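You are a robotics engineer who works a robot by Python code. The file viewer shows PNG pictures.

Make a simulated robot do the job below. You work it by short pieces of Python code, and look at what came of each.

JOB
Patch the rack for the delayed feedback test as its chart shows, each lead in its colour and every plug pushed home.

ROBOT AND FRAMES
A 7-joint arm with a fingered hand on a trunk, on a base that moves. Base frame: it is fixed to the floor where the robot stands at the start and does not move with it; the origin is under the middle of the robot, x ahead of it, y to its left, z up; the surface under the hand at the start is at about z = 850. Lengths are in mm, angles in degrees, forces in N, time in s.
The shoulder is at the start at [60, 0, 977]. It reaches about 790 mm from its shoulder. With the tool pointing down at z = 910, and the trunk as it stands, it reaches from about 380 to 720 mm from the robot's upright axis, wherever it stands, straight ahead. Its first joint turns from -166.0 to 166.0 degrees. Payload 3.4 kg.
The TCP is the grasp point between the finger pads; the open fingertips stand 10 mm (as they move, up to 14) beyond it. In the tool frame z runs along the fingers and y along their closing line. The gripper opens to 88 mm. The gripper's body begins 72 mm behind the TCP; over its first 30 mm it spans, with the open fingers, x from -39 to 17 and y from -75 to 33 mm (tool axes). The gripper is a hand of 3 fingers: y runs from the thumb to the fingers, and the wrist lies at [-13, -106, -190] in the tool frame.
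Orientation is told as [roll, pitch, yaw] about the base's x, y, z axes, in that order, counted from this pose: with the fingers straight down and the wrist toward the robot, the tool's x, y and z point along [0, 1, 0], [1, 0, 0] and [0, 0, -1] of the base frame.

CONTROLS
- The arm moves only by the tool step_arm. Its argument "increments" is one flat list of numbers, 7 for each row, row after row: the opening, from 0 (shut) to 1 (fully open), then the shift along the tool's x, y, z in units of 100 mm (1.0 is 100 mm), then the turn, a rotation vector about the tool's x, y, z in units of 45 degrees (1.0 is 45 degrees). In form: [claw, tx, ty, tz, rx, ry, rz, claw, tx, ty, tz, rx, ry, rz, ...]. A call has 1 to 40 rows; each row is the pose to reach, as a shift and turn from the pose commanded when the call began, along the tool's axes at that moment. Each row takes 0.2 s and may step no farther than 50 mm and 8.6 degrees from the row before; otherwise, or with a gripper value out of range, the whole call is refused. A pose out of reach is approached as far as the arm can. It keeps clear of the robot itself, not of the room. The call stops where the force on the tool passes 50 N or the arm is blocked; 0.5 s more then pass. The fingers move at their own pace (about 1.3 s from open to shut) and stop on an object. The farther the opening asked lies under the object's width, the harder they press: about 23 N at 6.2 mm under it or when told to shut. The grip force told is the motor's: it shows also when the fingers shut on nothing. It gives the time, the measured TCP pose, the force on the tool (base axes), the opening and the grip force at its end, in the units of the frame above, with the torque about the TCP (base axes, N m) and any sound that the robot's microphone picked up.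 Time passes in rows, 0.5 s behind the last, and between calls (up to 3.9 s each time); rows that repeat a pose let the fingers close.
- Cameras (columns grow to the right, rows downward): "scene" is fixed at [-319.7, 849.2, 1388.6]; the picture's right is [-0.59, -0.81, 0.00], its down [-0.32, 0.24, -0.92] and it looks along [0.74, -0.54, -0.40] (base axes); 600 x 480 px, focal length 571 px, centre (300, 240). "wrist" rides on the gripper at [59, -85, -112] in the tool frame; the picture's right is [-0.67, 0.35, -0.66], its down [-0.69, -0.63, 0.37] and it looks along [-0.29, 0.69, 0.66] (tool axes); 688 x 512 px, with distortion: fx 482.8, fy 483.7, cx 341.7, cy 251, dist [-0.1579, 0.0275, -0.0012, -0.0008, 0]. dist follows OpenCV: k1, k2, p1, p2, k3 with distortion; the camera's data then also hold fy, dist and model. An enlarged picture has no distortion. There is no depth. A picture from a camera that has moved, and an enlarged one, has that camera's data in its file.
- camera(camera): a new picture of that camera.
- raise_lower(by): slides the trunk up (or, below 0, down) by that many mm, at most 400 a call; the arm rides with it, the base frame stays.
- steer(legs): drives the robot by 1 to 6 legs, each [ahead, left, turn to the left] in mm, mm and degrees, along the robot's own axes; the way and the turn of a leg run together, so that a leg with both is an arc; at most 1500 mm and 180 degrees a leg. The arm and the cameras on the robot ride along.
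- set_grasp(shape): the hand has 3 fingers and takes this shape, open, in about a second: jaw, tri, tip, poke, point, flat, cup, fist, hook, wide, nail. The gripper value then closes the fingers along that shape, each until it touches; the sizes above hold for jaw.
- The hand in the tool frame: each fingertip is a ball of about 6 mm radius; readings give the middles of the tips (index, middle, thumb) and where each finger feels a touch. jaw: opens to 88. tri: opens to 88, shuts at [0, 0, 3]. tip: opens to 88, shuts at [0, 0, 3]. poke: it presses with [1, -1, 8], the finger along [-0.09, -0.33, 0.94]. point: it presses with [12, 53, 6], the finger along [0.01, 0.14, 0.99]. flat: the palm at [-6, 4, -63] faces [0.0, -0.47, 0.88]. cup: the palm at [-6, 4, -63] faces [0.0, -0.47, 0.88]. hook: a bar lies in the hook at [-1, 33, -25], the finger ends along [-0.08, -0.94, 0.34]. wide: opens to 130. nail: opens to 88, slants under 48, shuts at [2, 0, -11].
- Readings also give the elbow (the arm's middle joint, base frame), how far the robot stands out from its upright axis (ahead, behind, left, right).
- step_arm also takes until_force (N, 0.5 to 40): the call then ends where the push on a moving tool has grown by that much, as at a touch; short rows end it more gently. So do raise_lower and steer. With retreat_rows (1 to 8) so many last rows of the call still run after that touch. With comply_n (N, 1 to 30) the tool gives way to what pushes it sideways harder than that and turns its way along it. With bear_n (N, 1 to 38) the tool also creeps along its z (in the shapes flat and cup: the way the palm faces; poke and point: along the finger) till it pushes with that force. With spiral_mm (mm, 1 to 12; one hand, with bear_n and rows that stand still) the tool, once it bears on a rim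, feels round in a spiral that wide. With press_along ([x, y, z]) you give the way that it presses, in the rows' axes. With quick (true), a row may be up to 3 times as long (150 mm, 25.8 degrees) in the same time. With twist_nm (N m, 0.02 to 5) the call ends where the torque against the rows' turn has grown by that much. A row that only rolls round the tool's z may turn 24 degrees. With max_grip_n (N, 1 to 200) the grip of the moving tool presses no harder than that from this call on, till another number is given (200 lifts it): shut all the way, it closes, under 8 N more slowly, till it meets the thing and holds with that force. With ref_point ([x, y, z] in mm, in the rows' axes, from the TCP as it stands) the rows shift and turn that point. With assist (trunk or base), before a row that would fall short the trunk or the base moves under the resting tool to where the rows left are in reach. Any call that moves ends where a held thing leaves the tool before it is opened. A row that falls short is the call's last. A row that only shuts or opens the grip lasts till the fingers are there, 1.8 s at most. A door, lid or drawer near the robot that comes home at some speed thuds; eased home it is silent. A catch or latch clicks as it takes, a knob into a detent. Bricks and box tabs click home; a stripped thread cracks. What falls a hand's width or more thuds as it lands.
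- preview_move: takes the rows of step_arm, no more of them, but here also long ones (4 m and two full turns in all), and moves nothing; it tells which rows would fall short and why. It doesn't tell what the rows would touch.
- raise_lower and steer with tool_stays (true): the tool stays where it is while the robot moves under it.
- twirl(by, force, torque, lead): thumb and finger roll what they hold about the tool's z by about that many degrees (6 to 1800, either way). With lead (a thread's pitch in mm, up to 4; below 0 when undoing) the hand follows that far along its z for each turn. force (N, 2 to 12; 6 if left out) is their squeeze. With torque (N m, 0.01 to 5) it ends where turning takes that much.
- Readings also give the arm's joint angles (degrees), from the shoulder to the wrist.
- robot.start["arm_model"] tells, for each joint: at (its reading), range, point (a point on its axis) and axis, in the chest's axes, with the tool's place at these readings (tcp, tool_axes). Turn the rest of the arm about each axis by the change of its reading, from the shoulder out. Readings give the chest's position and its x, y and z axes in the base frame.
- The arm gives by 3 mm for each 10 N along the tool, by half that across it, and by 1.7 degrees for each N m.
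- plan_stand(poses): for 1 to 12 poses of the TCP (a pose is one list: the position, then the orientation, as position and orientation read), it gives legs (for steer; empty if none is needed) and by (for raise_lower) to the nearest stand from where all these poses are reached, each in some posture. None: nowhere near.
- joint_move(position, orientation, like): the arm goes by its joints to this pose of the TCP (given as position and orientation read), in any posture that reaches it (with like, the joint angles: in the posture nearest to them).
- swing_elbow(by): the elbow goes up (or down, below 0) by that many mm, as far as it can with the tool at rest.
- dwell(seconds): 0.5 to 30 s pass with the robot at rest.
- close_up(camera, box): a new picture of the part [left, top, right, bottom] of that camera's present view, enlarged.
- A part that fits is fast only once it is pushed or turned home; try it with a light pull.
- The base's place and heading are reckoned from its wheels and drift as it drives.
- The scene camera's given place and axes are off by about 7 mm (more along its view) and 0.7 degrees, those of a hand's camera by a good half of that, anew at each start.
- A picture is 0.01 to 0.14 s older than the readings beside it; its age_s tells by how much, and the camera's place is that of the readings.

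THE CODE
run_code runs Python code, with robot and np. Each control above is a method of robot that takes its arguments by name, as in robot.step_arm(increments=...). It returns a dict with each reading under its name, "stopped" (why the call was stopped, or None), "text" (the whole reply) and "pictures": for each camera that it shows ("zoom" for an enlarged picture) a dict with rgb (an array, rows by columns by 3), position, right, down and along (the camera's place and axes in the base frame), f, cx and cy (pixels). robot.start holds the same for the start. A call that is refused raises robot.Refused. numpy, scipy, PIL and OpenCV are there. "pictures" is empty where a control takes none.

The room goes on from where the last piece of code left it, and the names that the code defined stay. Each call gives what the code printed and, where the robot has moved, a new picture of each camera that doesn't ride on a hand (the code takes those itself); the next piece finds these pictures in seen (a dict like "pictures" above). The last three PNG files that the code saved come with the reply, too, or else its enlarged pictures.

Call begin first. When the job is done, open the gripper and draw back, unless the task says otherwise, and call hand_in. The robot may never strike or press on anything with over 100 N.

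Request:
begin()

```text
The code runs in /workdir/runs/start0.
time: 0.0
position: [394.1, 235.8, 1209.0]
orientation: [-0.1, 0.0, 0.0]
force: [-0.2, 0.3, 0.2]
torque: [-0.01, -0.03, 0.01]
gripper_width: 87.5
finger_force: 0.1
shape: jaw
fingertips: [[5.4, 49.4, 2.5], [-8.3, 50.7, 3.1], [0.2, -49.5, 0.8]]
joint angles: [-50.4, 4.1, -6.8, 60.3, -24.1, 87.4, 38.6]
elbow: [96.7, 38.3, 1232.7]
trunk travel left (down, up): [-450.0, 140.0]
robot x, y, heading: [-0.1, -3.5, -0.0]
stands out: [457.0, 245.0, 313.0, 236.0]
chest position: [0.7, 0.8, 976.9]
chest axes: [[1.0, 0.0, 0.0005], [0.0, 1.0, -0.0009], [-0.0005, 0.0009, 1.0]]
at 0 s; pictures: scene
```

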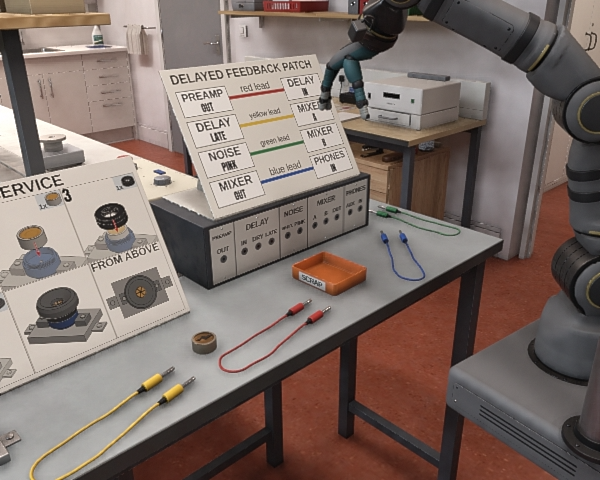

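```python
from PIL import Image
import json
print(robot.start.keys())
print(robot.start['arm_model'])
def save(p,name):
    Image.fromarray(np.asarray(p['rgb']).astype(np.uint8)).save(name)
r=robot.close_up(camera='scene',box=[150,45,380,230]); save(r['pictures']['zoom'],'a.png')
r=robot.close_up(camera='scene',box=[195,165,385,300]); save(r['pictures']['zoom'],'b.png')
r=robot.camera(camera='wrist'); save(r['pictures']['wrist'],'c.png')
print({k:v for k,v in r['pictures']['wrist'].items() if k!='rgb'})
print(r['text'])
```

```text
dict_keys(['stopped', 'text', 'time', 'position', 'orientation', 'force', 'torque', 'gripper_width', 'finger_force', 'shape', 'fingertips', 'joint angles', 'elbow', 'trunk travel left (down, up)', 'robot x, y, heading', 'stands out', 'chest position', 'chest axes', 'pictures', 'arm_model'])
{'at': [-50.37, 4.09, -6.83, 60.27, -24.07, 87.38, 38.65], 'range': [[-164.0, 164.0], [-84.0, 118.0], [-147.0, 147.0], [2.0, 147.0], [-164.0, 164.0], [-115.0, 115.0], [-172.0, 172.0]], 'point': [[60.4, -0.7, -153.2], [60.5, -0.9, 0.3], [64.1, 3.4, 78.2], [97.3, 36.7, 257.6], [151.1, 88.6, 331.6], [288.5, 220.3, 423.1], [330.6, 220.4, 367.2]], 'axis': [[-0.0005, 0.0009, -1.0], [-0.7702, 0.6378, 0.001], [0.046, 0.0541, 0.9975], [-0.6891, 0.7247, -0.0075], [0.6508, 0.6234, 0.4334], [-0.4991, 0.7815, -0.3744], [0.6012, 0.0012, -0.7991]], 'slides': [False, False, False, False, False, False, False], 'tcp': [394.3, 233.3, 233.3], 'tool_axes': [[-0.0001, 1.0, 0.0014], [1.0, 0.0001, -0.0007], [-0.0007, 0.0014, -1.0]]}
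{'position': array([ 308.2,  293.4, 1322.2]), 'right': array([ 0.3493, -0.6693,  0.6558]), 'down': array([-0.6297, -0.6859, -0.3647]), 'along': array([ 0.6939, -0.2855, -0.661 ]), 'f': 482.8, 'cx': 341.7, 'cy': 251.0, 'fy': 483.7, 'dist': array([-0.1579,  0.0275, -0.0012, -0.0008,  0.    ]), 'model': 'radial', 'age_s': 0.048}
taken
at 0 s; pictures: a.png, b.png, c.png
```

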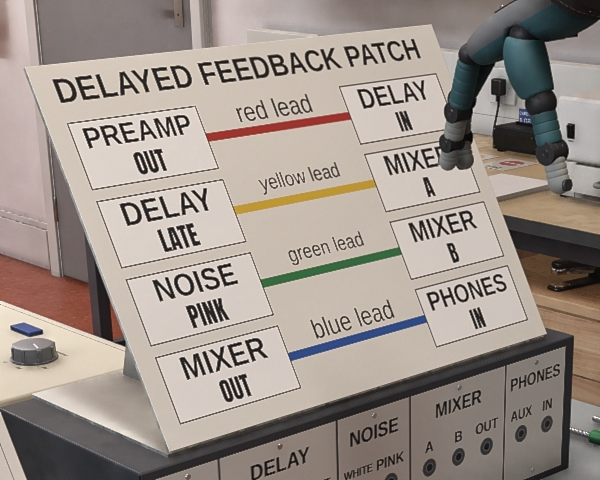

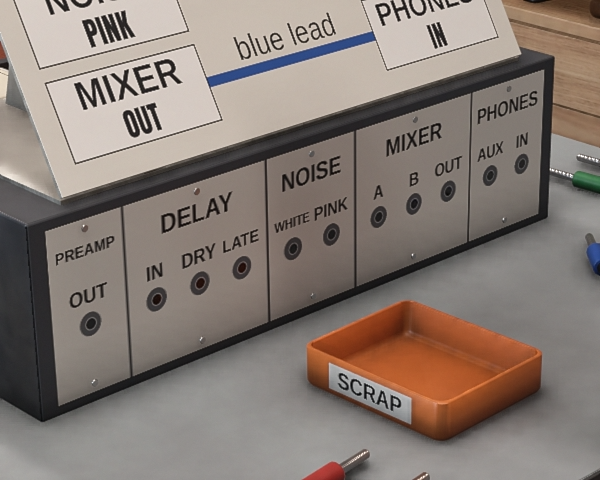

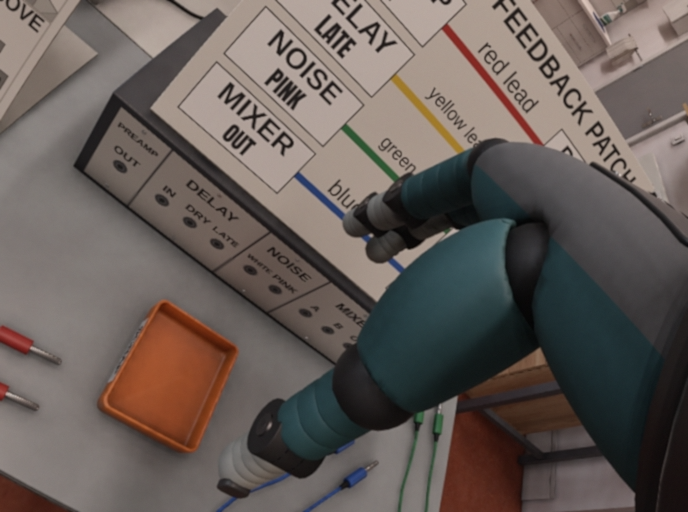

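```python
r=robot.close_up(camera='scene',box=[200,275,350,395]); save(r['pictures']['zoom'],'a.png')
r=robot.close_up(camera='scene',box=[350,180,480,290]); save(r['pictures']['zoom'],'b.png')
r=robot.close_up(camera='scene',box=[0,320,220,480]); save(r['pictures']['zoom'],'c.png')
print({k:v for k,v in r['pictures']['zoom'].items() if k!='rgb'})
print({k:v for k,v in robot.start['pictures']['scene'].items() if k!='rgb'})
```

```text
{'position': array([-319.7,  849.2, 1388.6]), 'right': array([-0.5921, -0.8058,  0.    ]), 'down': array([-0.3224,  0.2369, -0.9165]), 'along': array([ 0.7385, -0.5427, -0.4001]), 'f': 1557.1, 'cx': 818.2, 'cy': -174.5, 'age_s': 0.068}
{'position': array([-319.7,  849.2, 1388.6]), 'right': array([-0.5921, -0.8058,  0.    ]), 'down': array([-0.3224,  0.2369, -0.9165]), 'along': array([ 0.7385, -0.5427, -0.4001]), 'f': 570.9, 'cx': 300.0, 'cy': 240.0, 'age_s': 0.068}
at 0 s; pictures: a.png, b.png, c.png
```

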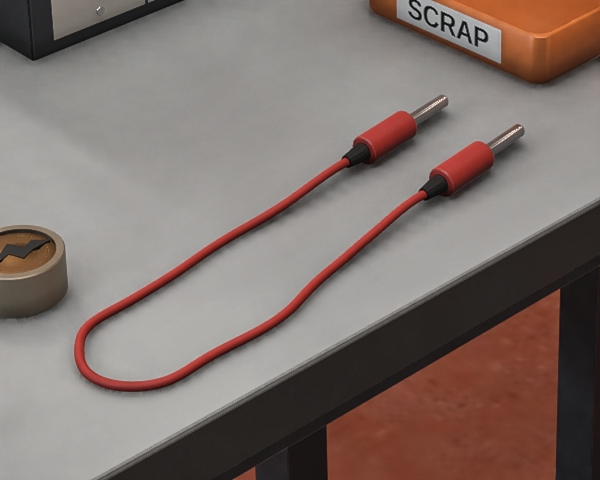

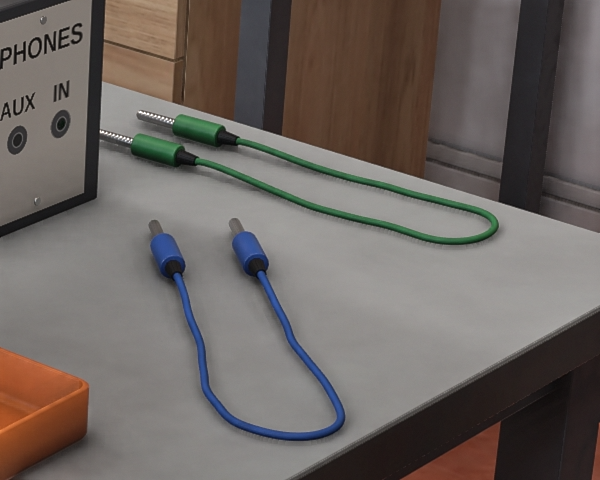

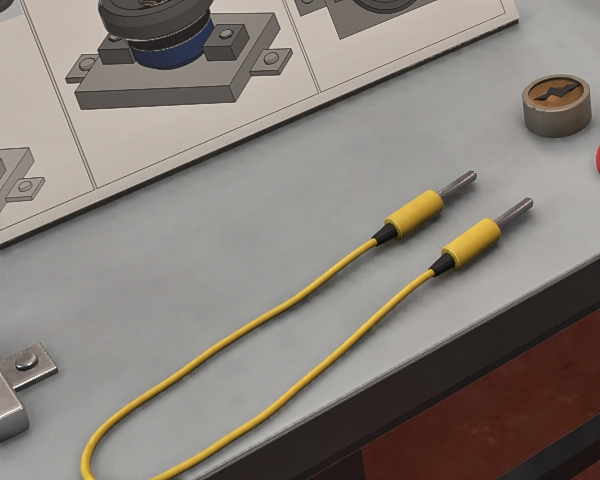

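```python
import cv2
from scipy.spatial.transform import Rotation as Rot
np.set_printoptions(precision=2,suppress=True,linewidth=150)
def ray(p,u,v):
    if p.get('dist') is not None and np.any(p['dist']):
        K=np.array([[p['f'],0,p['cx']],[0,p.get('fy',p['f']),p['cy']],[0,0,1.]])
        x,y=cv2.undistortPointsIter(np.array([[[u,v]]],float),K,np.array(p['dist'],float),None,None,(3,50,1e-9))[0,0]
    else:
        x=(u-p['cx'])/p['f']; y=(v-p['cy'])/p.get('fy',p['f'])
    d=np.array(p['right'])*x+np.array(p['down'])*y+np.array(p['along'])
    return np.array(p['position'],float),d/np.linalg.norm(d)
def onz(p,u,v,z):
    o,d=ray(p,u,v); return o+d*(z-o[2])/d[2]
def proj(p,X):
    X=np.array(X,float)-p['position']
    c=np.array([X@p['right'],X@p['down'],X@p['along']])
    if p.get('dist') is not None and np.any(p['dist']):
        K=np.array([[p['f'],0,p['cx']],[0,p.get('fy',p['f']),p['cy']],[0,0,1.]])
        return cv2.projectPoints(c[None],np.zeros(3),np.zeros(3),K,np.array(p['dist'],float))[0][0,0]
    return np.array([p['cx']+p['f']*c[0]/c[2],p['cy']+p.get('fy',p['f'])*c[1]/c[2]])
def tri(rays):
    A=np.zeros((3,3));b=np.zeros(3)
    for o,d in rays:
        M=np.eye(3)-np.outer(d,d);A+=M;b+=M@o
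    X=np.linalg.solve(A,b)
    return X,[np.linalg.norm(np.cross(X-o,d)) for o,d in rays]
S=robot.start['pictures']['scene']
def z2s(box,u,v):
    l,t,r_,b=box; w=r_-l;h=b-t
    s=min(600/w,480/h); cx=(l+r_)/2; cy=(t+b)/2
    return cx+(u-300)/s, cy+(v-240)/s
bx=[200,275,350,395]
for n,(u,v) in dict(r1tip=(446,100),r1front=(410,121),r1back=(362,150),r2tip=(522,129),r2front=(488,153),r2back=(440,182),loop=(85,365)).items():
    print(n,onz(S,*z2s(bx,u,v),857))
bx=[350,180,480,290]
for n,(u,v) in dict(g1tip=(138,116),g1f=(176,125),g1b=(220,135),g2f=(134,145),g2b=(180,155),b1tip=(153,222),b1b=(173,265),b2tip=(235,220),b2b=(254,263),bloop=(300,437),gloop=(495,225)).items():
    print(n,onz(S,*z2s(bx,u,v),857))
bx=[0,320,220,480]
for n,(u,v) in dict(y1tip=(475,174),y1b=(392,228),y2tip=(531,202),y2b=(448,258),loop=(85,465),ring=(557,120)).items():
    print(n,onz(S,*z2s(bx,u,v),857))
bx=[195,165,385,300]
for n,(u,v) in dict(rackL=(43,421),rackR=(547,216),trayN=(443,439),trayL=(308,381),trayR=(541,391)).items():
    print(n,onz(S,*z2s(bx,u,v),850))
for n,(u,v) in dict(tblcorner=(503,236),edge=(100,449),edge2=(350,320),far=(380,199)).items():
    print(n,onz(S,u,v,850))
```

```text
r1tip [422.08 277.32 857.  ]
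r1front [416.4  302.54 857.  ]
r1back [408.41 335.39 857.  ]
r2tip [380.18 265.51 857.  ]
r2front [372.73 291.25 857.  ]
r2back [365.89 323.55 857.  ]
loop [340.75 514.81 857.  ]
g1tip [ 718.48 -173.45  857.  ]
g1f [ 693.16 -181.15  857.  ]
g1b [ 664.94 -190.4   857.  ]
g2f [ 683.3  -136.87  857.  ]
g2b [ 655.05 -147.34  857.  ]
b1tip [589.61 -62.78 857.  ]
b1b [540.09 -29.98 857.  ]
b2tip [ 564.78 -101.44  857.  ]
b2b [516.47 -66.62 857.  ]
bloop [362.96  61.49 857.  ]
gloop [ 474.7  -211.91  857.  ]
y1tip [361.73 583.67 857.  ]
y1b [345.07 638.51 857.  ]
y2tip [321.33 569.86 857.  ]
y2b [305.58 624.64 857.  ]
loop [273.16 807.03 857.  ]
ring [380.53 523.35 857.  ]
rackL [583.6  408.24 850.  ]
rackR [649.39 -75.43 850.  ]
trayN [418.53 222.26 850.  ]
trayL [529.97 243.82 850.  ]
trayR [429.94 131.29 850.  ]
tblcorner [ 405.71 -287.55  850.  ]
edge [286.46 722.03 850.  ]
edge2 [333.99 258.07 850.  ]
far [ 773.81 -234.56  850.  ]
at 0 s; pictures: none, as the robot has not moved
```

```python
Z={}
r=robot.close_up(camera='scene',box=[205,205,305,285]); Z['s1']=r['pictures']['zoom']; save(Z['s1'],'a.png')
r=robot.close_up(camera='scene',box=[275,175,375,255]); Z['s2']=r['pictures']['zoom']; save(Z['s2'],'b.png')
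r=robot.close_up(camera='wrist',box=[70,90,400,360]); Z['w1']=r['pictures']['zoom']; save(Z['w1'],'c.png')
print({k:v for k,v in Z['w1'].items() if k!='rgb'},Z['w1']['rgb'].shape)
```

```text
{'position': array([ 308.2,  293.4, 1322.2]), 'right': array([ 0.35, -0.67,  0.66]), 'down': array([-0.63, -0.69, -0.36]), 'along': array([ 0.69, -0.29, -0.66]), 'f': 853.0, 'cx': 549.0, 'cy': 304.4, 'age_s': 0.048} (510, 688, 3)
at 0 s; pictures: a.png, b.png, c.png
```

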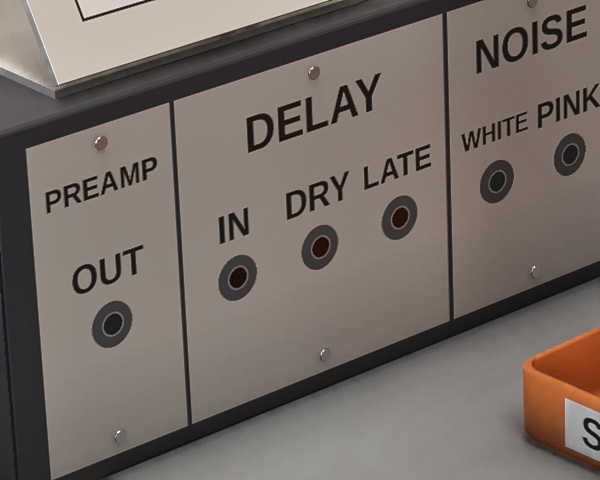

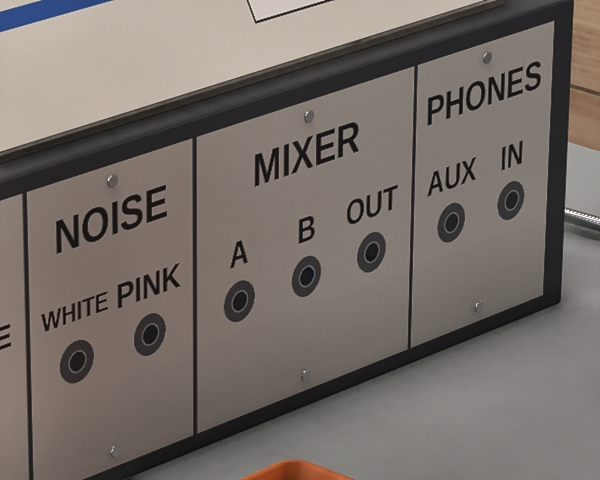

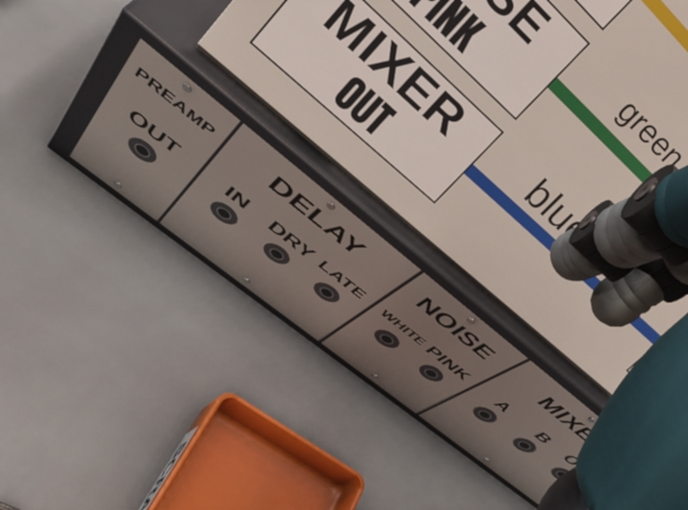

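```python
names=['PRE_OUT','D_IN','D_DRY','D_LATE','N_WHITE','N_PINK','M_A','M_B','M_OUT','P_AUX','P_IN']
sc={'PRE_OUT':('s1',112,324),'D_IN':('s1',237.5,277.5),'D_DRY':('s1',320,247),'D_LATE':('s1',399.5,217.5),'N_WHITE':('s2',76.5,361),'N_PINK':('s2',150,334),'M_A':('s2',239.5,301),'M_B':('s2',306.5,276),'M_OUT':('s2',371.5,252),'P_AUX':('s2',451,222.5),'P_IN':('s2',511,200.5)}
wr={'PRE_OUT':(142,149),'D_IN':(224,212.5),'D_DRY':(276,253),'D_LATE':(326.5,292),'N_WHITE':(386,338.5),'N_PINK':(431,373),'M_A':(484.5,414),'M_B':(524.5,445)}
for n in wr:
    k,u,v=sc[n]
    print(n,*tri([ray(Z[k],u,v),ray(Z['w1'],*wr[n])]))
AM=robot.start['arm_model']
R0=np.array([[0,1,0],[1,0,0],[0,0,-1.]]).T
def o2R(o): return Rot.from_euler('xyz',o,degrees=True).as_matrix()@R0
def R2o(R): return Rot.from_matrix(R@R0.T).as_euler('xyz',degrees=True)
AX=np.array(AM['axis']);AX/=np.linalg.norm(AX,axis=1)[:,None];PT=np.array(AM['point']);Q0=np.array(AM['at']);RNG=np.array(AM['range'])
def fk(q,full=False):
    R=np.eye(3);t=np.zeros(3);pts=[];axs=[]
    for i in range(7):
        pts.append(R@PT[i]+t);axs.append(R@AX[i])
        Ri=Rot.from_rotvec(AX[i]*np.radians(q[i]-Q0[i])).as_matrix()
        t=t+R@(PT[i]-Ri@PT[i]);R=R@Ri
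    p=R@np.array(AM['tcp'])+t;Rt=R@np.array(AM['tool_axes']).T
    return (p,Rt,np.array(pts),np.array(axs)) if full else (p,Rt)
def ik(p,R,q0,chest=(0.7,0.8,976.9),head=0,iters=60,marg=3):
    H=Rot.from_euler('z',head,degrees=True).as_matrix()
    p=H.T@(np.array(p)-np.array(chest));R=H.T@R
    q=np.array(q0,float)
    for _ in range(iters):
        pp,RR,pts,axs=fk(q,True)
        e=np.r_[(p-pp)/200,Rot.from_matrix(R@RR.T).as_rotvec()]
        if np.linalg.norm(e)<1e-3: return q,True
        J=np.r_[np.cross(axs,pp-pts).T/200,axs.T]
        dq=J.T@np.linalg.solve(J@J.T+0.01*np.eye(6),e)
        dq=np.degrees(dq); m=np.abs(dq).max()
        if m>20: dq*=20/m
        q=np.clip(q+dq,RNG[:,0]+marg,RNG[:,1]-marg)
    return q,False
print(fk(Q0,True))
```

```text
PRE_OUT [603.15 364.52 899.62] [np.float64(4.092486862989866), np.float64(4.092486862989586)]
D_IN [609.3  311.97 899.69] [np.float64(3.807221331114306), np.float64(3.8072213311141927)]
D_DRY [613.   276.16 900.07] [np.float64(3.7199102735449547), np.float64(3.719910273544722)]
D_LATE [617.47 239.71 899.98] [np.float64(3.4870999384073276), np.float64(3.487099938407655)]
N_WHITE [622.12 194.04 900.66] [np.float64(3.2486322200840014), np.float64(3.248632220084065)]
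N_PINK [626.59 157.55 900.59] [np.float64(3.1705324871494422), np.float64(3.170532487149518)]
M_A [631.88 111.69 900.81] [np.float64(3.2015324187810217), np.float64(3.201532418781205)]
M_B [636.18  75.48 900.86] [np.float64(2.9549968738716066), np.float64(2.9549968738711625)]
(array([394.3, 233.3, 233.3]), array([[-0.,  1., -0.],
       [ 1.,  0.,  0.],
       [ 0., -0., -1.]]), array([[  60.4,   -0.7, -153.2],
       [  60.5,   -0.9,    0.3],
       [  64.1,    3.4,   78.2],
       [  97.3,   36.7,  257.6],
       [ 151.1,   88.6,  331.6],
       [ 288.5,  220.3,  423.1],
       [ 330.6,  220.4,  367.2]]), array([[-0.  ,  0.  , -1.  ],
       [-0.77,  0.64,  0.  ],
       [ 0.05,  0.05,  1.  ],
       [-0.69,  0.72, -0.01],
       [ 0.65,  0.62,  0.43],
       [-0.5 ,  0.78, -0.37],
       [ 0.6 ,  0.  , -0.8 ]]))
at 0 s; pictures: none, as the robot has not moved
```

```python
ST={'last':robot.start}
def upd(r):
    ST['last']=r; return r
def pose():
    r=ST['last']; return np.array(r['position'],float),o2R(r['orientation'])
def brief(r):
    print({k:r.get(k) for k in ['time','stopped','position','orientation','force','torque','gripper_width','finger_force','joint angles']})
r=upd(robot.step_arm(increments=[16/88,0,0,0,0,0,0]*3)); print(r['text'])
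w=robot.camera(camera='wrist')['pictures']['wrist']
im=w['rgb'].copy()
p,R=pose()
for th,col in ((20,(255,0,0)),(-20,(0,255,0))):
    s,c=np.sin(np.radians(abs(th))),np.cos(np.radians(th))
    a=R@np.array([np.sign(th)*c,0,s])
    for d in range(-10,50,5):
        uv=proj(w,p+a*d); cv2.circle(im,tuple(int(x) for x in uv),3,col,-1)
Image.fromarray(im).save('a.png')
save(robot.close_up(camera='scene',box=[290,0,440,130])['pictures']['zoom'],'b.png')
```

```text
time: 3.0
position: [393.2, 234.0, 1211.5]
orientation: [-0.2, -0.1, 0.0]
force: [-0.1, -0.3, 0.1]
mean force: [-0.15, -0.07, -0.06]
torque: [-0.02, 0.03, 0.01]
gripper_width: 14.8
finger_force: 0.0
shape: jaw
fingertips: [[5.1, 13.9, 3.6], [-9.6, 14.2, 2.9], [-0.1, -14.4, 3.0]]
joint angles: [-50.2, 4.2, -6.9, 60.0, -24.0, 87.5, 38.4]
elbow: [96.7, 38.3, 1232.7]
joints allow a turn about the tool's z of: [40.0, -100.0]
trunk travel left (down, up): [-450.0, 140.0]
robot x, y, heading: [-0.1, -3.5, -0.0]
stands out: [440.0, 245.0, 312.0, 236.0]
chest position: [0.7, 0.8, 976.9]
chest axes: [[1.0, 0.0, 0.0005], [0.0, 1.0, -0.0009], [-0.0005, 0.0009, 1.0]]
at 3 s; pictures: scene, a.png, b.png
```

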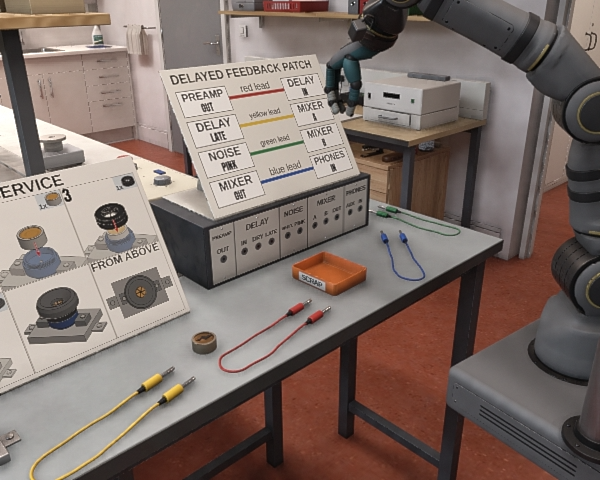

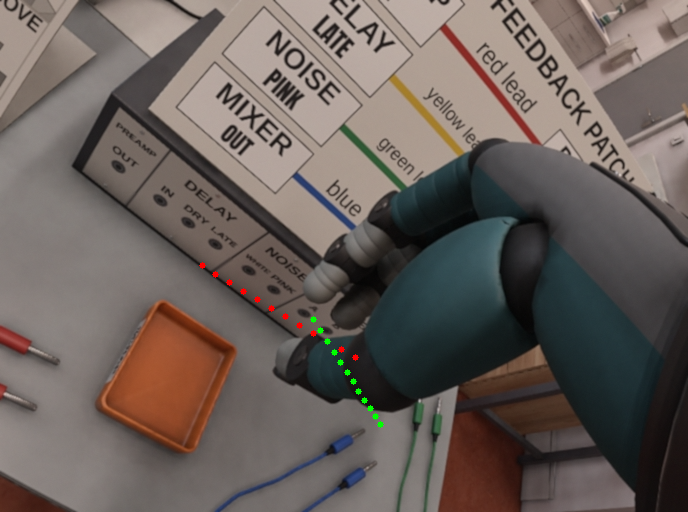

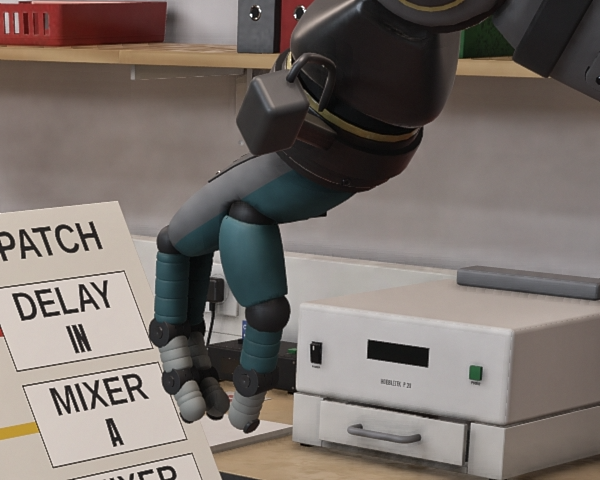

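```python
def Rplug(yaw,th,roll=0,pitch=0):
    # tool axes for a plug whose pin points along yaw, tool tilted by th (pin along tool +x)
    s,c=np.sin(np.radians(th)),np.cos(np.radians(th))
    M=np.array([[c,0,s],[0,-1,0],[s,0,-c]]).T
    return Rot.from_euler('ZYX',[yaw,-pitch,roll],degrees=True).as_matrix()@M
rng=np.random.default_rng(0)
def sols(p,R,chest,head=0,n=25):
    out=[]
    for i in range(n):
        q0=Q0 if i==0 else rng.uniform(RNG[:,0]*0.7,RNG[:,1]*0.7)
        q,ok=ik(p,R,q0,chest,head)
        if ok:
            pts=fk(q,True)[2]
            out.append((np.min(np.minimum(q-RNG[:,0],RNG[:,1]-q)),q,pts[3][2]+chest[2]))
    return out
def show(n,p,R,chest,head=0):
    q,ok=ik(p,R,Q0,chest,head,iters=150)
    print(n,chest,ok,q.round(0),'elbow z',(fk(q,True)[2][3][2]+chest[2]).round(0))
for ch in [(0,0,977),(0,150,977),(0,150,1100)]:
    show('green',(680,-170,861),Rplug(19,18),ch)
    show('blue',(550,-45,861),Rplug(-35,18),ch)
    show('pink',(605,155,903),Rplug(6.5,18),ch)
    show('pin',(628,-45,903),Rplug(6.5,18),ch)
    show('red',(412,320,861),Rplug(-77,18),ch)
for ch in [(-20,400,977),(-20,400,1100)]:
    show('red',(412,320,861),Rplug(-77,18),ch)
    show('yel',(345,620,861),Rplug(-74,18),ch)
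    show('pre',(582,362,903),Rplug(6.5,18),ch)
    show('A',(610,110,903),Rplug(6.5,18),ch)
```

```text
green (0, 0, 977) True [ -6.  54. -30.  60.  -4.  38.  73.] elbow z 1106.0
blue (0, 0, 977) True [-23.  45. -21.  72. -24.  80. 144.] elbow z 1137.0
pink (0, 0, 977) True [-38.  49. -17.  56. -29.  76. 123.] elbow z 1122.0
pin (0, 0, 977) True [-22.  40. -25.  74. -26.  54. 108.] elbow z 1157.0
red (0, 0, 977) False [-53.  80. -72.  13.  64. 112. 169.] elbow z 1013.0
green (0, 150, 977) True [ 19.  76. -36.  18.  19.  51.  53.] elbow z 1013.0
blue (0, 150, 977) True [ -9.  46. -27.  73. -24.  68. 130.] elbow z 1136.0
pink (0, 150, 977) True [-28.  36. -22.  79. -31.  57. 116.] elbow z 1169.0
pin (0, 150, 977) True [ -9.  43. -32.  71. -13.  43.  86.] elbow z 1147.0
red (0, 150, 977) False [-66.  69. -72.  67.  41. 112. 169.] elbow z 1062.0
green (0, 150, 1100) True [ 21.  89. -30.  15.  10.  41.  59.] elbow z 1074.0
blue (0, 150, 1100) True [ -5.  59. -21.  73. -27.  58. 141.] elbow z 1206.0
pink (0, 150, 1100) True [-27.  49. -20.  83. -36.  45. 129.] elbow z 1248.0
pin (0, 150, 1100) True [ -5.  54. -26.  75. -23.  31. 102.] elbow z 1227.0
red (0, 150, 1100) False [-67.  91. -79.  67.  63. 112. 169.] elbow z 1091.0
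red (-20, 400, 977) True [-24.  38. -30.  87.  -7.  91. 169.] elbow z 1163.0
yel (-20, 400, 977) False [-77.  70. -76.  71.  45. 112. 169.] elbow z 1059.0
pre (-20, 400, 977) True [-25.  34. -24.  83. -31.  53. 112.] elbow z 1176.0
A (-20, 400, 977) True [  3.  52. -36.  58.   2.  43.  69.] elbow z 1116.0
red (-20, 400, 1100) True [-25.  56. -32.  87.   3.  77. 169.] elbow z 1224.0
yel (-20, 400, 1100) False [-78.  91. -80.  71.  65. 112. 169.] elbow z 1090.0
pre (-20, 400, 1100) True [-23.  47. -21.  87. -37.  40. 127.] elbow z 1254.0
A (-20, 400, 1100) True [  6.  61. -28.  63.  -9.  30.  82.] elbow z 1199.0
at 3 s; pictures: none, as the robot has not moved
```

```python
from scipy.spatial.transform import Slerp
ST['g']=16/88
def rows_to(wps,g=None,mm=30,deg=7,hold=0):
    p0,Ra=pose(); rows=[]; pp,RR=p0,Ra
    if g is None: g=ST['g']
    for p,R in wps:
        p=np.array(p,float); R=RR if R is None else R
        ang=np.degrees(Rot.from_matrix(RR.T@R).magnitude())
        n=int(max(1,np.ceil(np.linalg.norm(p-pp)/mm),np.ceil(ang/deg)))
        rv=Rot.from_matrix(RR.T@R).as_rotvec()
        for i in range(1,n+1):
            t=i/n; pi=pp+(p-pp)*t; Ri=RR@Rot.from_rotvec(rv*t).as_matrix()
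            rows.append([g,*(Ra.T@(pi-p0)/100),*(np.degrees(Rot.from_matrix(Ra.T@Ri).as_rotvec())/45)])
        pp,RR=p,R
    rows+= [rows[-1]]*hold
    return rows
def flat(rows): return [float(x) for r in rows for x in r]
def go(p,R=None,g=None,mm=30,deg=7,hold=0,via=(),quiet=False,**kw):
    if g is not None: ST['g']=g
    rows=rows_to(list(via)+[(p,R)],None,mm,deg,hold)
    assert len(rows)<=40,len(rows)
    r=upd(robot.step_arm(increments=flat(rows),**kw))
    if not quiet or r['stopped']:
        print('go: pos',np.array(r['position']),'err',np.array(r['position'])-p,'ori',r['orientation'],'F',r['force'],'w',r['gripper_width'],r['finger_force'],'q',np.round(r['joint angles']),r['stopped'] or '')
    return r
def prev(p,R=None,via=()):
    print(robot.preview_move(increments=flat(rows_to(list(via)+[(p,R)])))['text'])
VIEWS=[]
def wcam(name=None):
    r=robot.camera(camera='wrist'); w=r['pictures']['wrist']
    p,R=pose(); w['tcp']=p; w['R']=R
    VIEWS.append(w)
    if name: save(w,name)
    return w
def zoom(cam,box,name=None):
    z=robot.close_up(camera=cam,box=[float(b) for b in box])['pictures']['zoom']
    p,R=pose(); z['tcp']=p; z['R']=R; z['cam']=cam
    if name: save(z,name)
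    return z
prev((450,150,1050),Rplug(6.5,25))
```

```text
every row is in reach
fingertips at the last pose, as now bent (base frame): [[457.0, 138.0, 1047.0], [445.0, 136.0, 1041.0], [450.0, 165.0, 1045.0]]
at 3 s; pictures: scene
```

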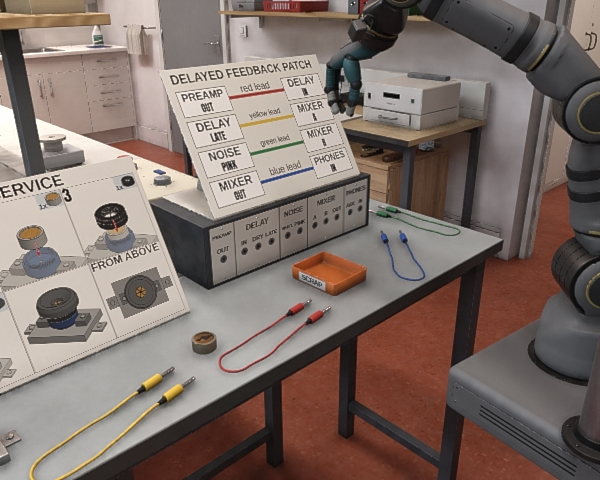

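```python
r=go((450,150,1050),Rplug(6.5,25),hold=1)
print(r['text'])
w=wcam('a.png')
```

```text
go: pos [ 448.9  151.1 1048.8] err [-1.1  1.1 -1.2] ori [24.9, 0.1, -83.8] F [1.7, 0.3, 0.1] w 14.8 0.1 q [-47.   7.  -7.  92. -43.  86. 137.] 
time: 6.3
position: [448.9, 151.1, 1048.8]
orientation: [24.9, 0.1, -83.8]
force: [1.7, 0.3, 0.1]
torque: [0.01, 0.01, -0.02]
gripper_width: 14.8
finger_force: 0.1
shape: jaw
fingertips: [[5.1, 13.9, 3.6], [-9.6, 14.2, 2.9], [-0.1, -14.4, 3.0]]
joint angles: [-46.9, 7.0, -7.0, 92.3, -42.6, 86.1, 137.1]
elbow: [105.0, 46.2, 1229.9]
joints allow a turn about the tool's z of: [70.0, -280.0]
trunk travel left (down, up): [-450.0, 140.0]
robot x, y, heading: [-0.1, -3.5, -0.0]
stands out: [466.0, 245.0, 306.0, 236.0]
chest position: [0.8, 0.8, 976.9]
chest axes: [[1.0, 0.0, 0.0005], [0.0, 1.0, -0.0009], [-0.0005, 0.0009, 1.0]]
at 6 s; pictures: scene, a.png
```

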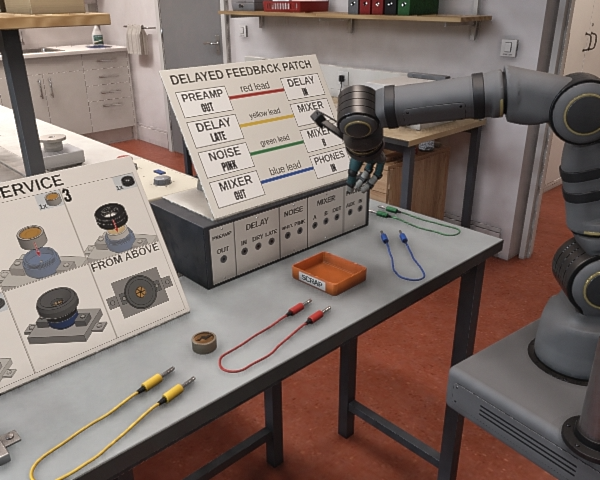

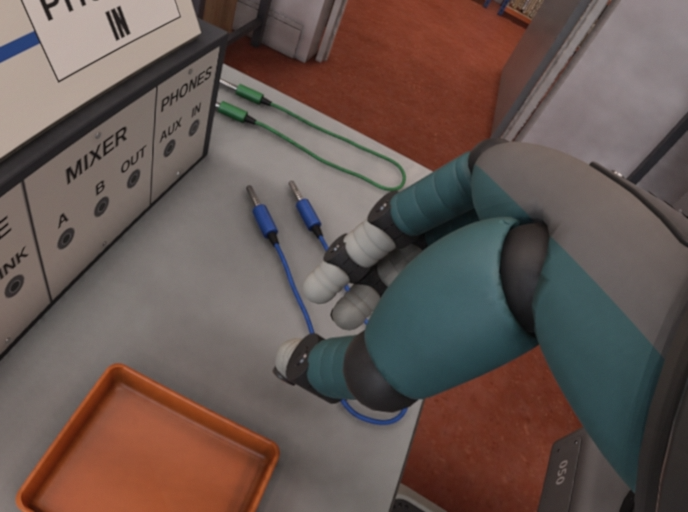

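```python
SV=[w]
for i,(p,yaw,th) in enumerate([((470,230,1010),20,40),((450,270,1010),55,35),((500,130,985),45,35),((530,20,985),55,30),((520,60,1000),15,40)]):
    r=go(p,Rplug(yaw,th),hold=1)
    if r['stopped']: break
    SV.append(wcam())
def sheet(ims,name,cols=2,scale=1):
    ims=[np.asarray(i) for i in ims]
    h=max(i.shape[0] for i in ims);w_=max(i.shape[1] for i in ims)
    rows=(len(ims)+cols-1)//cols
    out=np.zeros((rows*h,cols*w_,3),np.uint8)
    for k,i in enumerate(ims):
        out[(k//cols)*h:(k//cols)*h+i.shape[0],(k%cols)*w_:(k%cols)*w_+i.shape[1]]=i
    if scale!=1: out=cv2.resize(out,None,fx=scale,fy=scale,interpolation=cv2.INTER_AREA)
    Image.fromarray(out).save(name)
sheet([v['rgb'] for v in SV],'a.png',2)
```

```text
go: pos [ 470.2  231.9 1008.9] err [ 0.2  1.9 -1.1] ori [40.0, 0.2, -69.6] F [-0.1, -0.3, 0.2] w 14.8 0.0 q [-52.  10.  -3. 102. -56.  67. 154.] 
go: pos [ 449.2  268.8 1010.7] err [-0.8 -1.2  0.7] ori [35.0, -0.3, -35.0] F [0.1, 1.0, -0.2] w 14.8 0.0 q [-48.  -2.  -4. 112. -52.  41. 124.] 
go: pos [502.8 129.4 984.5] err [ 2.8 -0.6 -0.5] ori [35.3, 0.0, -45.0] F [-0.8, -0.3, 0.4] w 14.8 0.0 q [-37.  -4. -14. 120. -53.  30. 120.] 
go: pos [527.4  19.1 984.2] err [-2.6 -0.9 -0.8] ori [29.6, 0.3, -35.4] F [0.1, 0.0, 0.0] w 14.8 0.1 q [-35.  -3. -36. 116.  -6.  21.  50.] 
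go: pos [521.3  61.6 999.9] err [ 1.3  1.6 -0.1] ori [40.1, 0.0, -74.8] F [0.6, -0.2, -0.2] w 14.8 0.0 q [-33.   0. -11. 115. -61.  50. 147.]
at 15 s; pictures: scene, a.png
```

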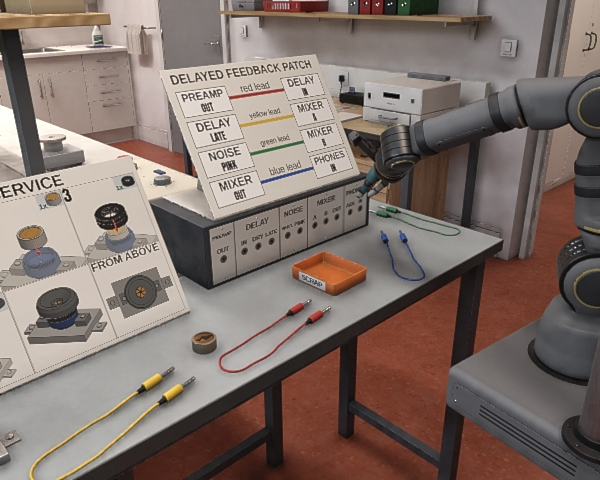

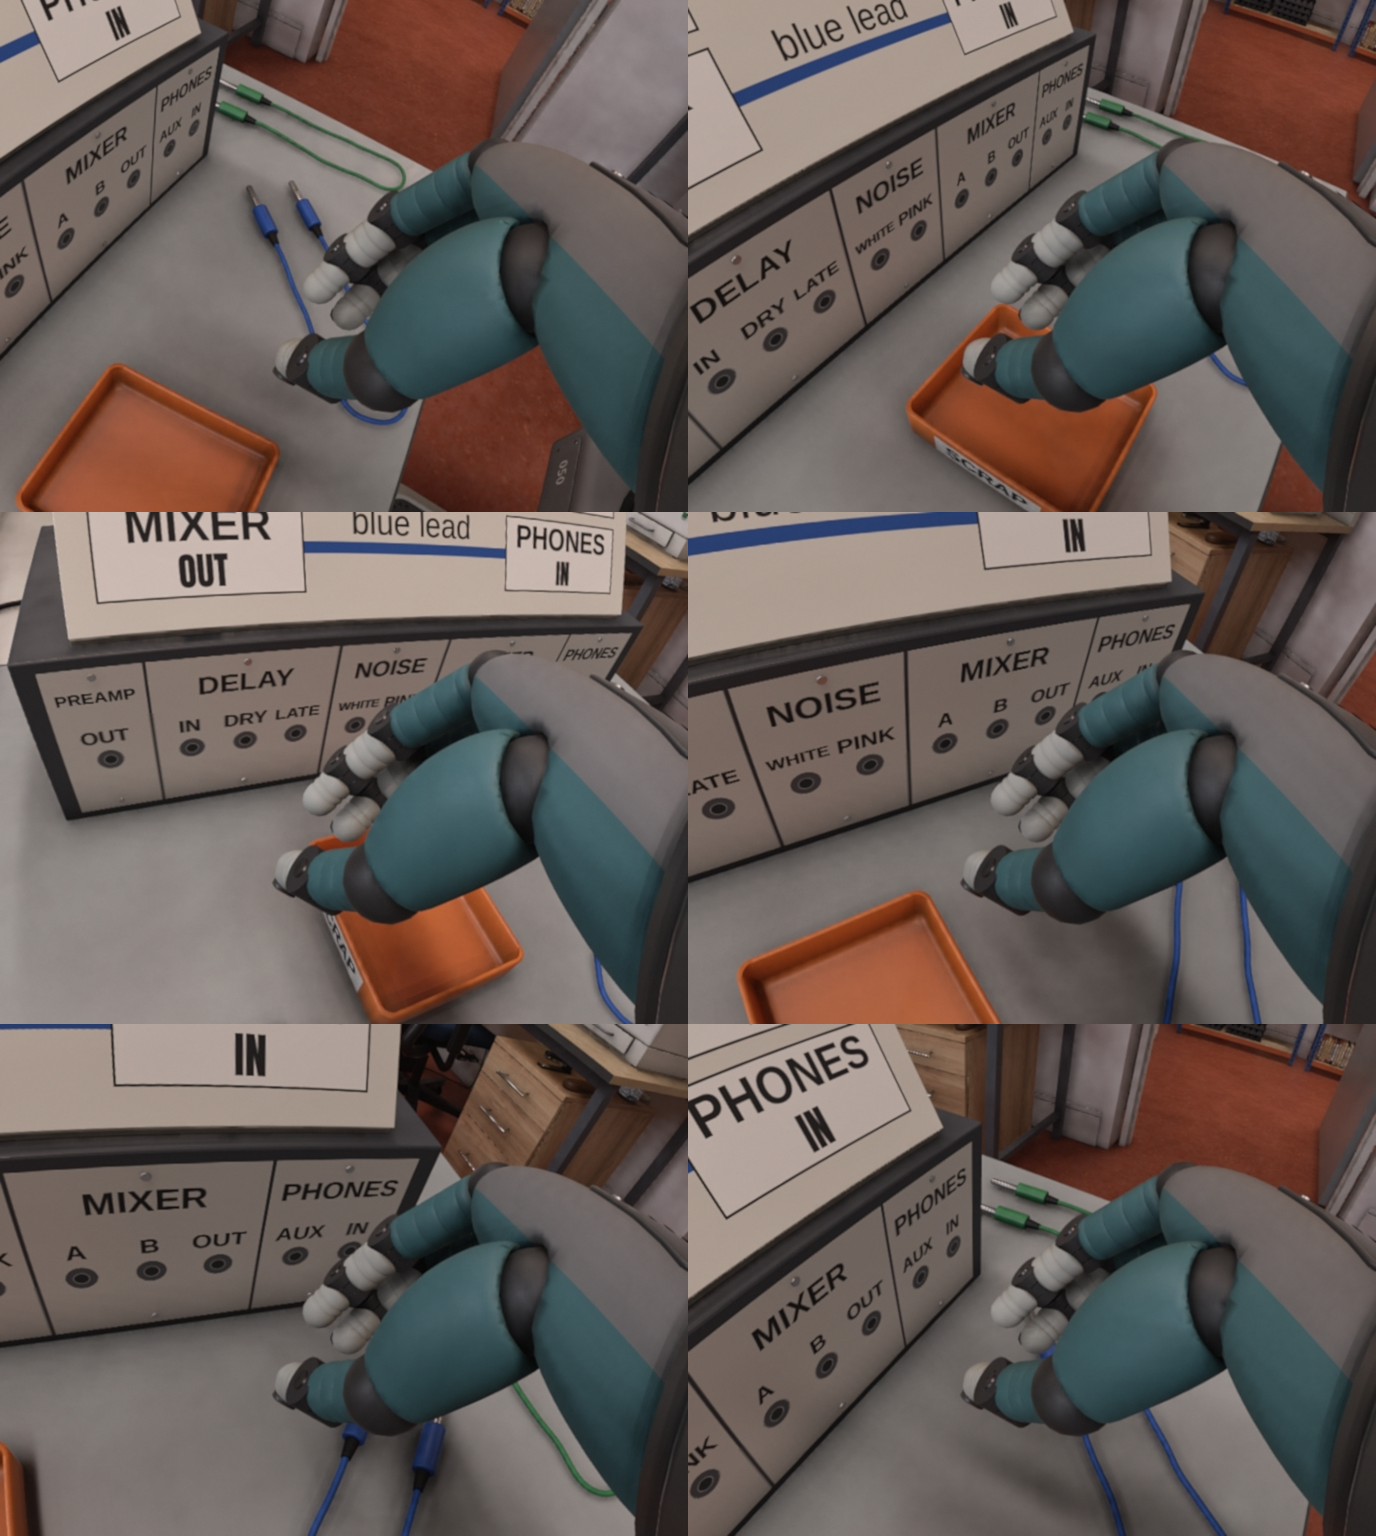

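```python
from scipy.optimize import least_squares
man=[{'N_PINK':(14,286),'M_A':(66,238),'M_B':(101,206),'M_OUT':(133,179),'P_AUX':(169,148),'P_IN':(194,128)},
{'D_IN':(34,381),'D_DRY':(87,339),'D_LATE':(136,301),'N_WHITE':(192,259),'N_PINK':(231,230),'M_A':(273,198),'M_B':(303,177),'M_OUT':(329,158),'P_AUX':(359,136),'P_IN':(379,122)},
{'PRE_OUT':(110,247),'D_IN':(192,235),'D_DRY':(245,228),'D_LATE':(295,221),'N_WHITE':(354,212)},
{'D_LATE':(30,296),'N_WHITE':(117,271),'N_PINK':(182,252),'M_A':(256,231),'M_B':(309,217),'M_OUT':(357,203)},
{'M_A':(81,254),'M_B':(151,246),'M_OUT':(217,240),'P_AUX':(295,231)},
{'N_PINK':(17,458),'M_A':(88,389),'M_B':(138,340),'M_OUT':(183,298),'P_AUX':(232,252),'P_IN':(265,222)}]
def refine(img,u,v,rad=24,up=4):
    g=cv2.cvtColor(np.asarray(img),cv2.COLOR_RGB2GRAY).astype(np.float32)
    n=2*rad*up+1
    M=np.array([[1/up,0,u-rad],[0,1/up,v-rad]])
    P=cv2.warpAffine(g,M,(n,n),flags=cv2.INTER_CUBIC|cv2.WARP_INVERSE_MAP,borderMode=cv2.BORDER_REPLICATE)
    bg=np.percentile(P,70); c=rad*up
    m=(P<bg*0.68).astype(np.uint8)
    cs,_=cv2.findContours(m,cv2.RETR_EXTERNAL,cv2.CHAIN_APPROX_NONE)
    best=None
    for k in cs:
        if len(k)>20 and cv2.pointPolygonTest(k,(c,c),False)>=0: best=k
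    if best is None: return None
    (x,y),(a,b),an=cv2.fitEllipse(best)
    q=cv2.contourArea(best)/(np.pi*a*b/4)
    return np.array([u-rad+x/up,v-rad+y/up]),(a/up,b/up,q)
OBS=[]
for i,(v,m) in enumerate(zip(SV,man)):
    for n,(a,b) in m.items():
        rr=refine(v['rgb'],a,b)
        if rr is None or np.linalg.norm(rr[0]-(a,b))>2.5: print('skip',i,n,rr); continue
        OBS.append((i,n,rr[0]))
Zw=Z['w1']; Zw['tcp']=np.array(robot.start['position']);Zw['R']=o2R(robot.start['orientation'])
SV=SV[:6]+[Zw]
for n,(a,b) in wr.items():
    rr=refine(Zw['rgb'],a,b)
    if rr is not None: OBS.append((6,n,rr[0]))
def camR(p): return np.array([p['right'],p['down'],p['along']]).T
for v in SV: print(v['R'].T@(v['position']-v['tcp']), Rot.from_matrix(v['R'].T@camR(v)).as_rotvec()*57.3)
def adj(p,mc,dp=np.zeros(6)):
    # mount correction mc: shift in camera axes (mm), rotvec in camera axes (deg); dp: pose noise in base axes
    C=camR(p); q=dict(p)
    Rn=Rot.from_rotvec(np.radians(dp[3:])).as_matrix()
    pos=p['position']+C@mc[:3]
    if 'tcp' in p: pos=p['tcp']+Rn@(pos-p['tcp'])+dp[:3]
    C=Rn@C@Rot.from_rotvec(np.radians(mc[3:])).as_matrix()
    q.update(position=pos,right=C[:,0],down=C[:,1],along=C[:,2]); return q
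def socks(x):
    d=np.array([np.sin(np.radians(x[3])),-np.cos(np.radians(x[3])),0])
    s=np.r_[0,x[4:14]]
    return {n:x[:3]+d*s[i] for i,n in enumerate(names)}
def res(x):
    mc=x[14:20]; P=socks(x[:14]); out=[]
    cams=[adj(v,mc,x[20+6*i:26+6*i]) for i,v in enumerate(SV)]
    for i,n,uv in OBS: out+=list((proj(cams[i],P[n])-uv)/0.3)
    out+=list(mc[:3]/3)+list(mc[3:]/0.4)
    for i in range(len(SV)): out+=list(x[20+6*i:23+6*i]/0.7)+list(x[23+6*i:26+6*i]/0.15)
    return np.array(out)
x0=np.r_[603,364,900,6.5,53,89,125,171,207,253,289,325,371,407,np.zeros(6+6*len(SV))]
f=least_squares(res,x0)
print(f.cost,len(OBS)); print(f.x[:14]); print('mount',f.x[14:20]); print(f.x[20:].reshape(-1,6))
print('sd',np.sqrt(np.diag(np.linalg.inv(f.jac.T@f.jac)))[:20])
print(np.abs(res(f.x)[:2*len(OBS)]*0.3).max())
MC=f.x[14:20]; SOCK=socks(f.x[:14]); RYAW=f.x[3]; RX=f.x[:14].copy()
for n in names: print(n,SOCK[n])
```

```text
[  59.56  -83.4  -110.67] [-41.37  46.77 130.78]
[  58.88  -83.25 -112.22] [-41.54  46.82 130.76]
[  59.34  -83.6  -113.54] [-41.73  46.92 130.82]
[  60.81  -83.09 -113.41] [-41.68  46.66 130.76]
[  60.1   -84.05 -113.25] [-41.53  46.71 130.82]
[  59.05  -84.14 -113.95] [-41.43  46.9  130.79]
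[  57.4  -85.9 -113.3] [-41.48  46.82 130.84]
6.547200108445823 45
[596.15 359.52 905.68   6.81  52.06  87.84 123.87 169.81 205.71 251.74 287.5  323.53 369.42 405.1 ]
mount [ 2.4   5.2  -1.35 -0.21 -0.06 -0.38]
[[-0.12 -0.02  0.14  0.01 -0.   -0.07]
 [ 0.33  0.04  0.68  0.02 -0.1  -0.01]
 [ 0.2   0.24  0.18  0.04 -0.04  0.02]
 [-0.57 -0.08 -0.75  0.02  0.11  0.  ]
 [-0.14 -0.5   0.18 -0.1  -0.01  0.03]
 [ 0.06  0.39 -0.23  0.03  0.02  0.06]
 [ 0.25 -0.08 -0.2  -0.03 -0.03  0.05]]
sd [1.26 1.01 1.87 0.22 0.21 0.28 0.35 0.45 0.53 0.64 0.74 0.86 1.04 1.19 1.07 1.41 1.7  0.15 0.15 0.19]
0.12574744526449422
PRE_OUT [596.15 359.52 905.68]
D_IN [602.32 307.83 905.68]
D_DRY [606.57 272.31 905.68]
D_LATE [610.84 236.53 905.68]
N_WHITE [616.29 190.92 905.68]
N_PINK [620.55 155.27 905.68]
M_A [626.01 109.56 905.68]
M_B [630.25  74.06 905.68]
M_OUT [634.53  38.28 905.68]
P_AUX [639.97  -7.29 905.68]
P_IN [644.2  -42.72 905.68]
at 15 s; pictures: none, as the robot has not moved
```

```python
print(ST['last']['position'],ST['last']['orientation'])
for i in range(2):
    r=robot.dwell(seconds=0.5); print(r['position'],r['orientation'],r['joint angles'])
r=robot.camera(camera='wrist'); print(r.keys()); w=r['pictures']['wrist']; print(w['position'],SV[5]['position'])
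r=upd(robot.dwell(seconds=0.5))
p,R=pose(); print(R.T@(w['position']-p))
print(fk(r['joint angles'])[0]+r['chest position'])
```

```text
[521.3, 61.6, 999.9] [40.1, 0.0, -74.8]
[521.3, 61.8, 999.9] [40.1, 0.0, -74.8] [-33.4, 0.2, -10.6, 114.7, -60.7, 49.5, 146.9]
[521.3, 61.8, 999.9] [40.1, 0.0, -74.8] [-33.4, 0.2, -10.6, 114.7, -60.7, 49.5, 146.9]
dict_keys(['stopped', 'text', 'taken', 'pictures'])
[ 472.   135.5 1125.1] [ 472.   135.4 1125.1]
[  59.03  -84.05 -113.97]
[ 522.13   60.99 1000.75]
at 17 s; pictures: scene
```

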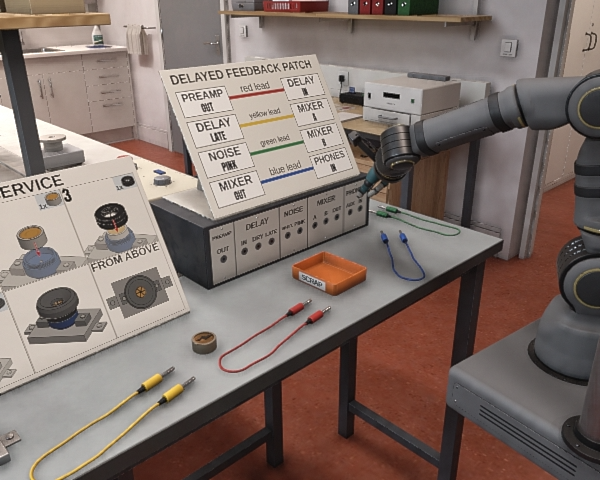

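```python
SOBS=[]
for n,(k,u,v) in sc.items():
    rr=refine(Z[k]['rgb'],u,v,rad=36,up=2)
    SOBS.append((Z[k],SOCK[n],rr[0] if rr is not None else np.array([u,v]),1.0))
def fit_scene():
    def rs(x):
        o=[]
        for p,X,uv,s in SOBS: o+=list((proj(adj(p,x),X)-uv)/s)
        return np.r_[o,x[:2]/6,x[2]/10,x[3:]/0.6]
    f=least_squares(rs,np.zeros(6)); print('scene fit',f.x,np.abs(f.fun[:-6]).max()); return f.x
SC=fit_scene()
Sa=adj(S,SC)
bx=[350,180,480,290]
for n,(u,v) in dict(g1tip=(138,116),g1f=(176,125),g1b=(220,135),g2f=(134,145),g2b=(180,155),b1tip=(153,222),b1b=(173,265),b2tip=(235,220),b2b=(254,263)).items():
    print(n,onz(Sa,*z2s(bx,u,v),858))
bx=[195,165,385,300]
for n,(u,v) in dict(rackL=(43,421),rackR=(547,216)).items():
    print(n,onz(Sa,*z2s(bx,u,v),850))
def W(p): return adj(p,MC)
def wcam(name=None):
    r=robot.camera(camera='wrist'); w=r['pictures']['wrist']
    p,R=pose(); w['tcp']=p; w['R']=R; w['q']=np.array(ST['last']['joint angles']); w['chest']=np.array(ST['last']['chest position'])
    VIEWS.append(w)
    if name: save(w,name)
    return w
go((490,0,980),Rplug(-10,20),g=40/88)
go((520,-25,930),Rplug(-35,15),hold=1)
B1=wcam('a.png')
```

```text
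scene fit [ 2.3  -3.36 14.6   0.05  0.01  0.56] 0.21487705625486342
g1tip [ 719.66 -176.56  858.  ]
g1f [ 694.12 -183.7   858.  ]
g1b [ 665.68 -192.31  858.  ]
g2f [ 684.96 -140.18  858.  ]
g2b [ 656.47 -150.    858.  ]
b1tip [592.2  -66.17 858.  ]
b1b [543.09 -33.31 858.  ]
b2tip [ 566.75 -103.7   858.  ]
b2b [518.91 -68.89 858.  ]
rackL [595.16 397.69 850.  ]
rackR [653.88 -81.21 850.  ]
go: pos [489.6  -2.5 981. ] err [-0.4 -2.5  1. ] ori [20.2, 0.0, -99.8] F [-0.6, 0.8, -0.7] w 38.5 0.0 q [-35.  12. -20.  98. -39.  75. 134.] 
go: pos [520.7 -22.1 929.7] err [ 0.7  2.9 -0.3] ori [14.9, -0.1, -124.9] F [0.8, 0.4, -0.5] w 38.5 0.2 q [-26.  36. -22.  74. -24.  89. 140.]
at 20 s; pictures: scene, a.png
```

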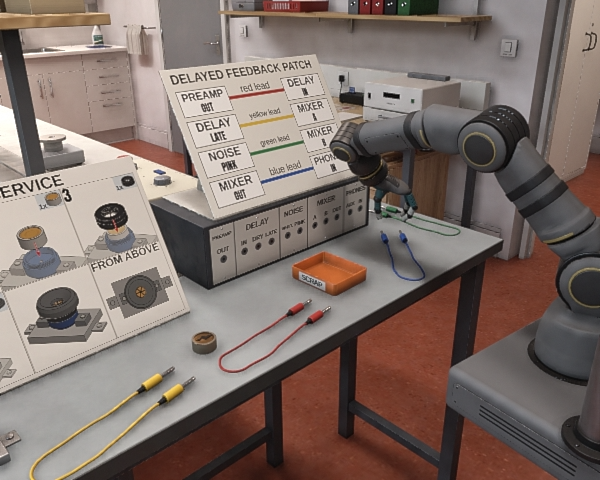

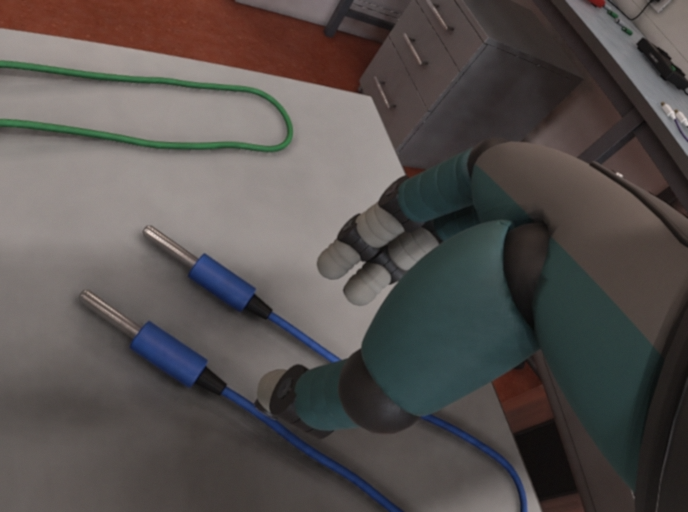

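```python
ZB1=zoom('wrist',[60,200,300,410],'a.png')
ZS=zoom('scene',[365,215,425,263],'c.png')
go((540,-5,925),Rplug(15,25),hold=1)
B2=wcam()
uv=proj(W(B2),(555,-65,858)); print(uv)
ZB2=zoom('wrist',[uv[0]-120,uv[1]-95,uv[0]+120,uv[1]+95],'b.png')
```

```text
go: pos [536.8  -7.  925.3] err [-3.2 -2.   0.3] ori [24.6, 0.1, -75.4] F [0.2, -0.4, -0.5] w 38.5 0.0 q [-30.  13. -21. 109. -48.  44. 126.] 
[323.84 302.16]
at 22 s; pictures: scene, a.png, c.png, b.png
```

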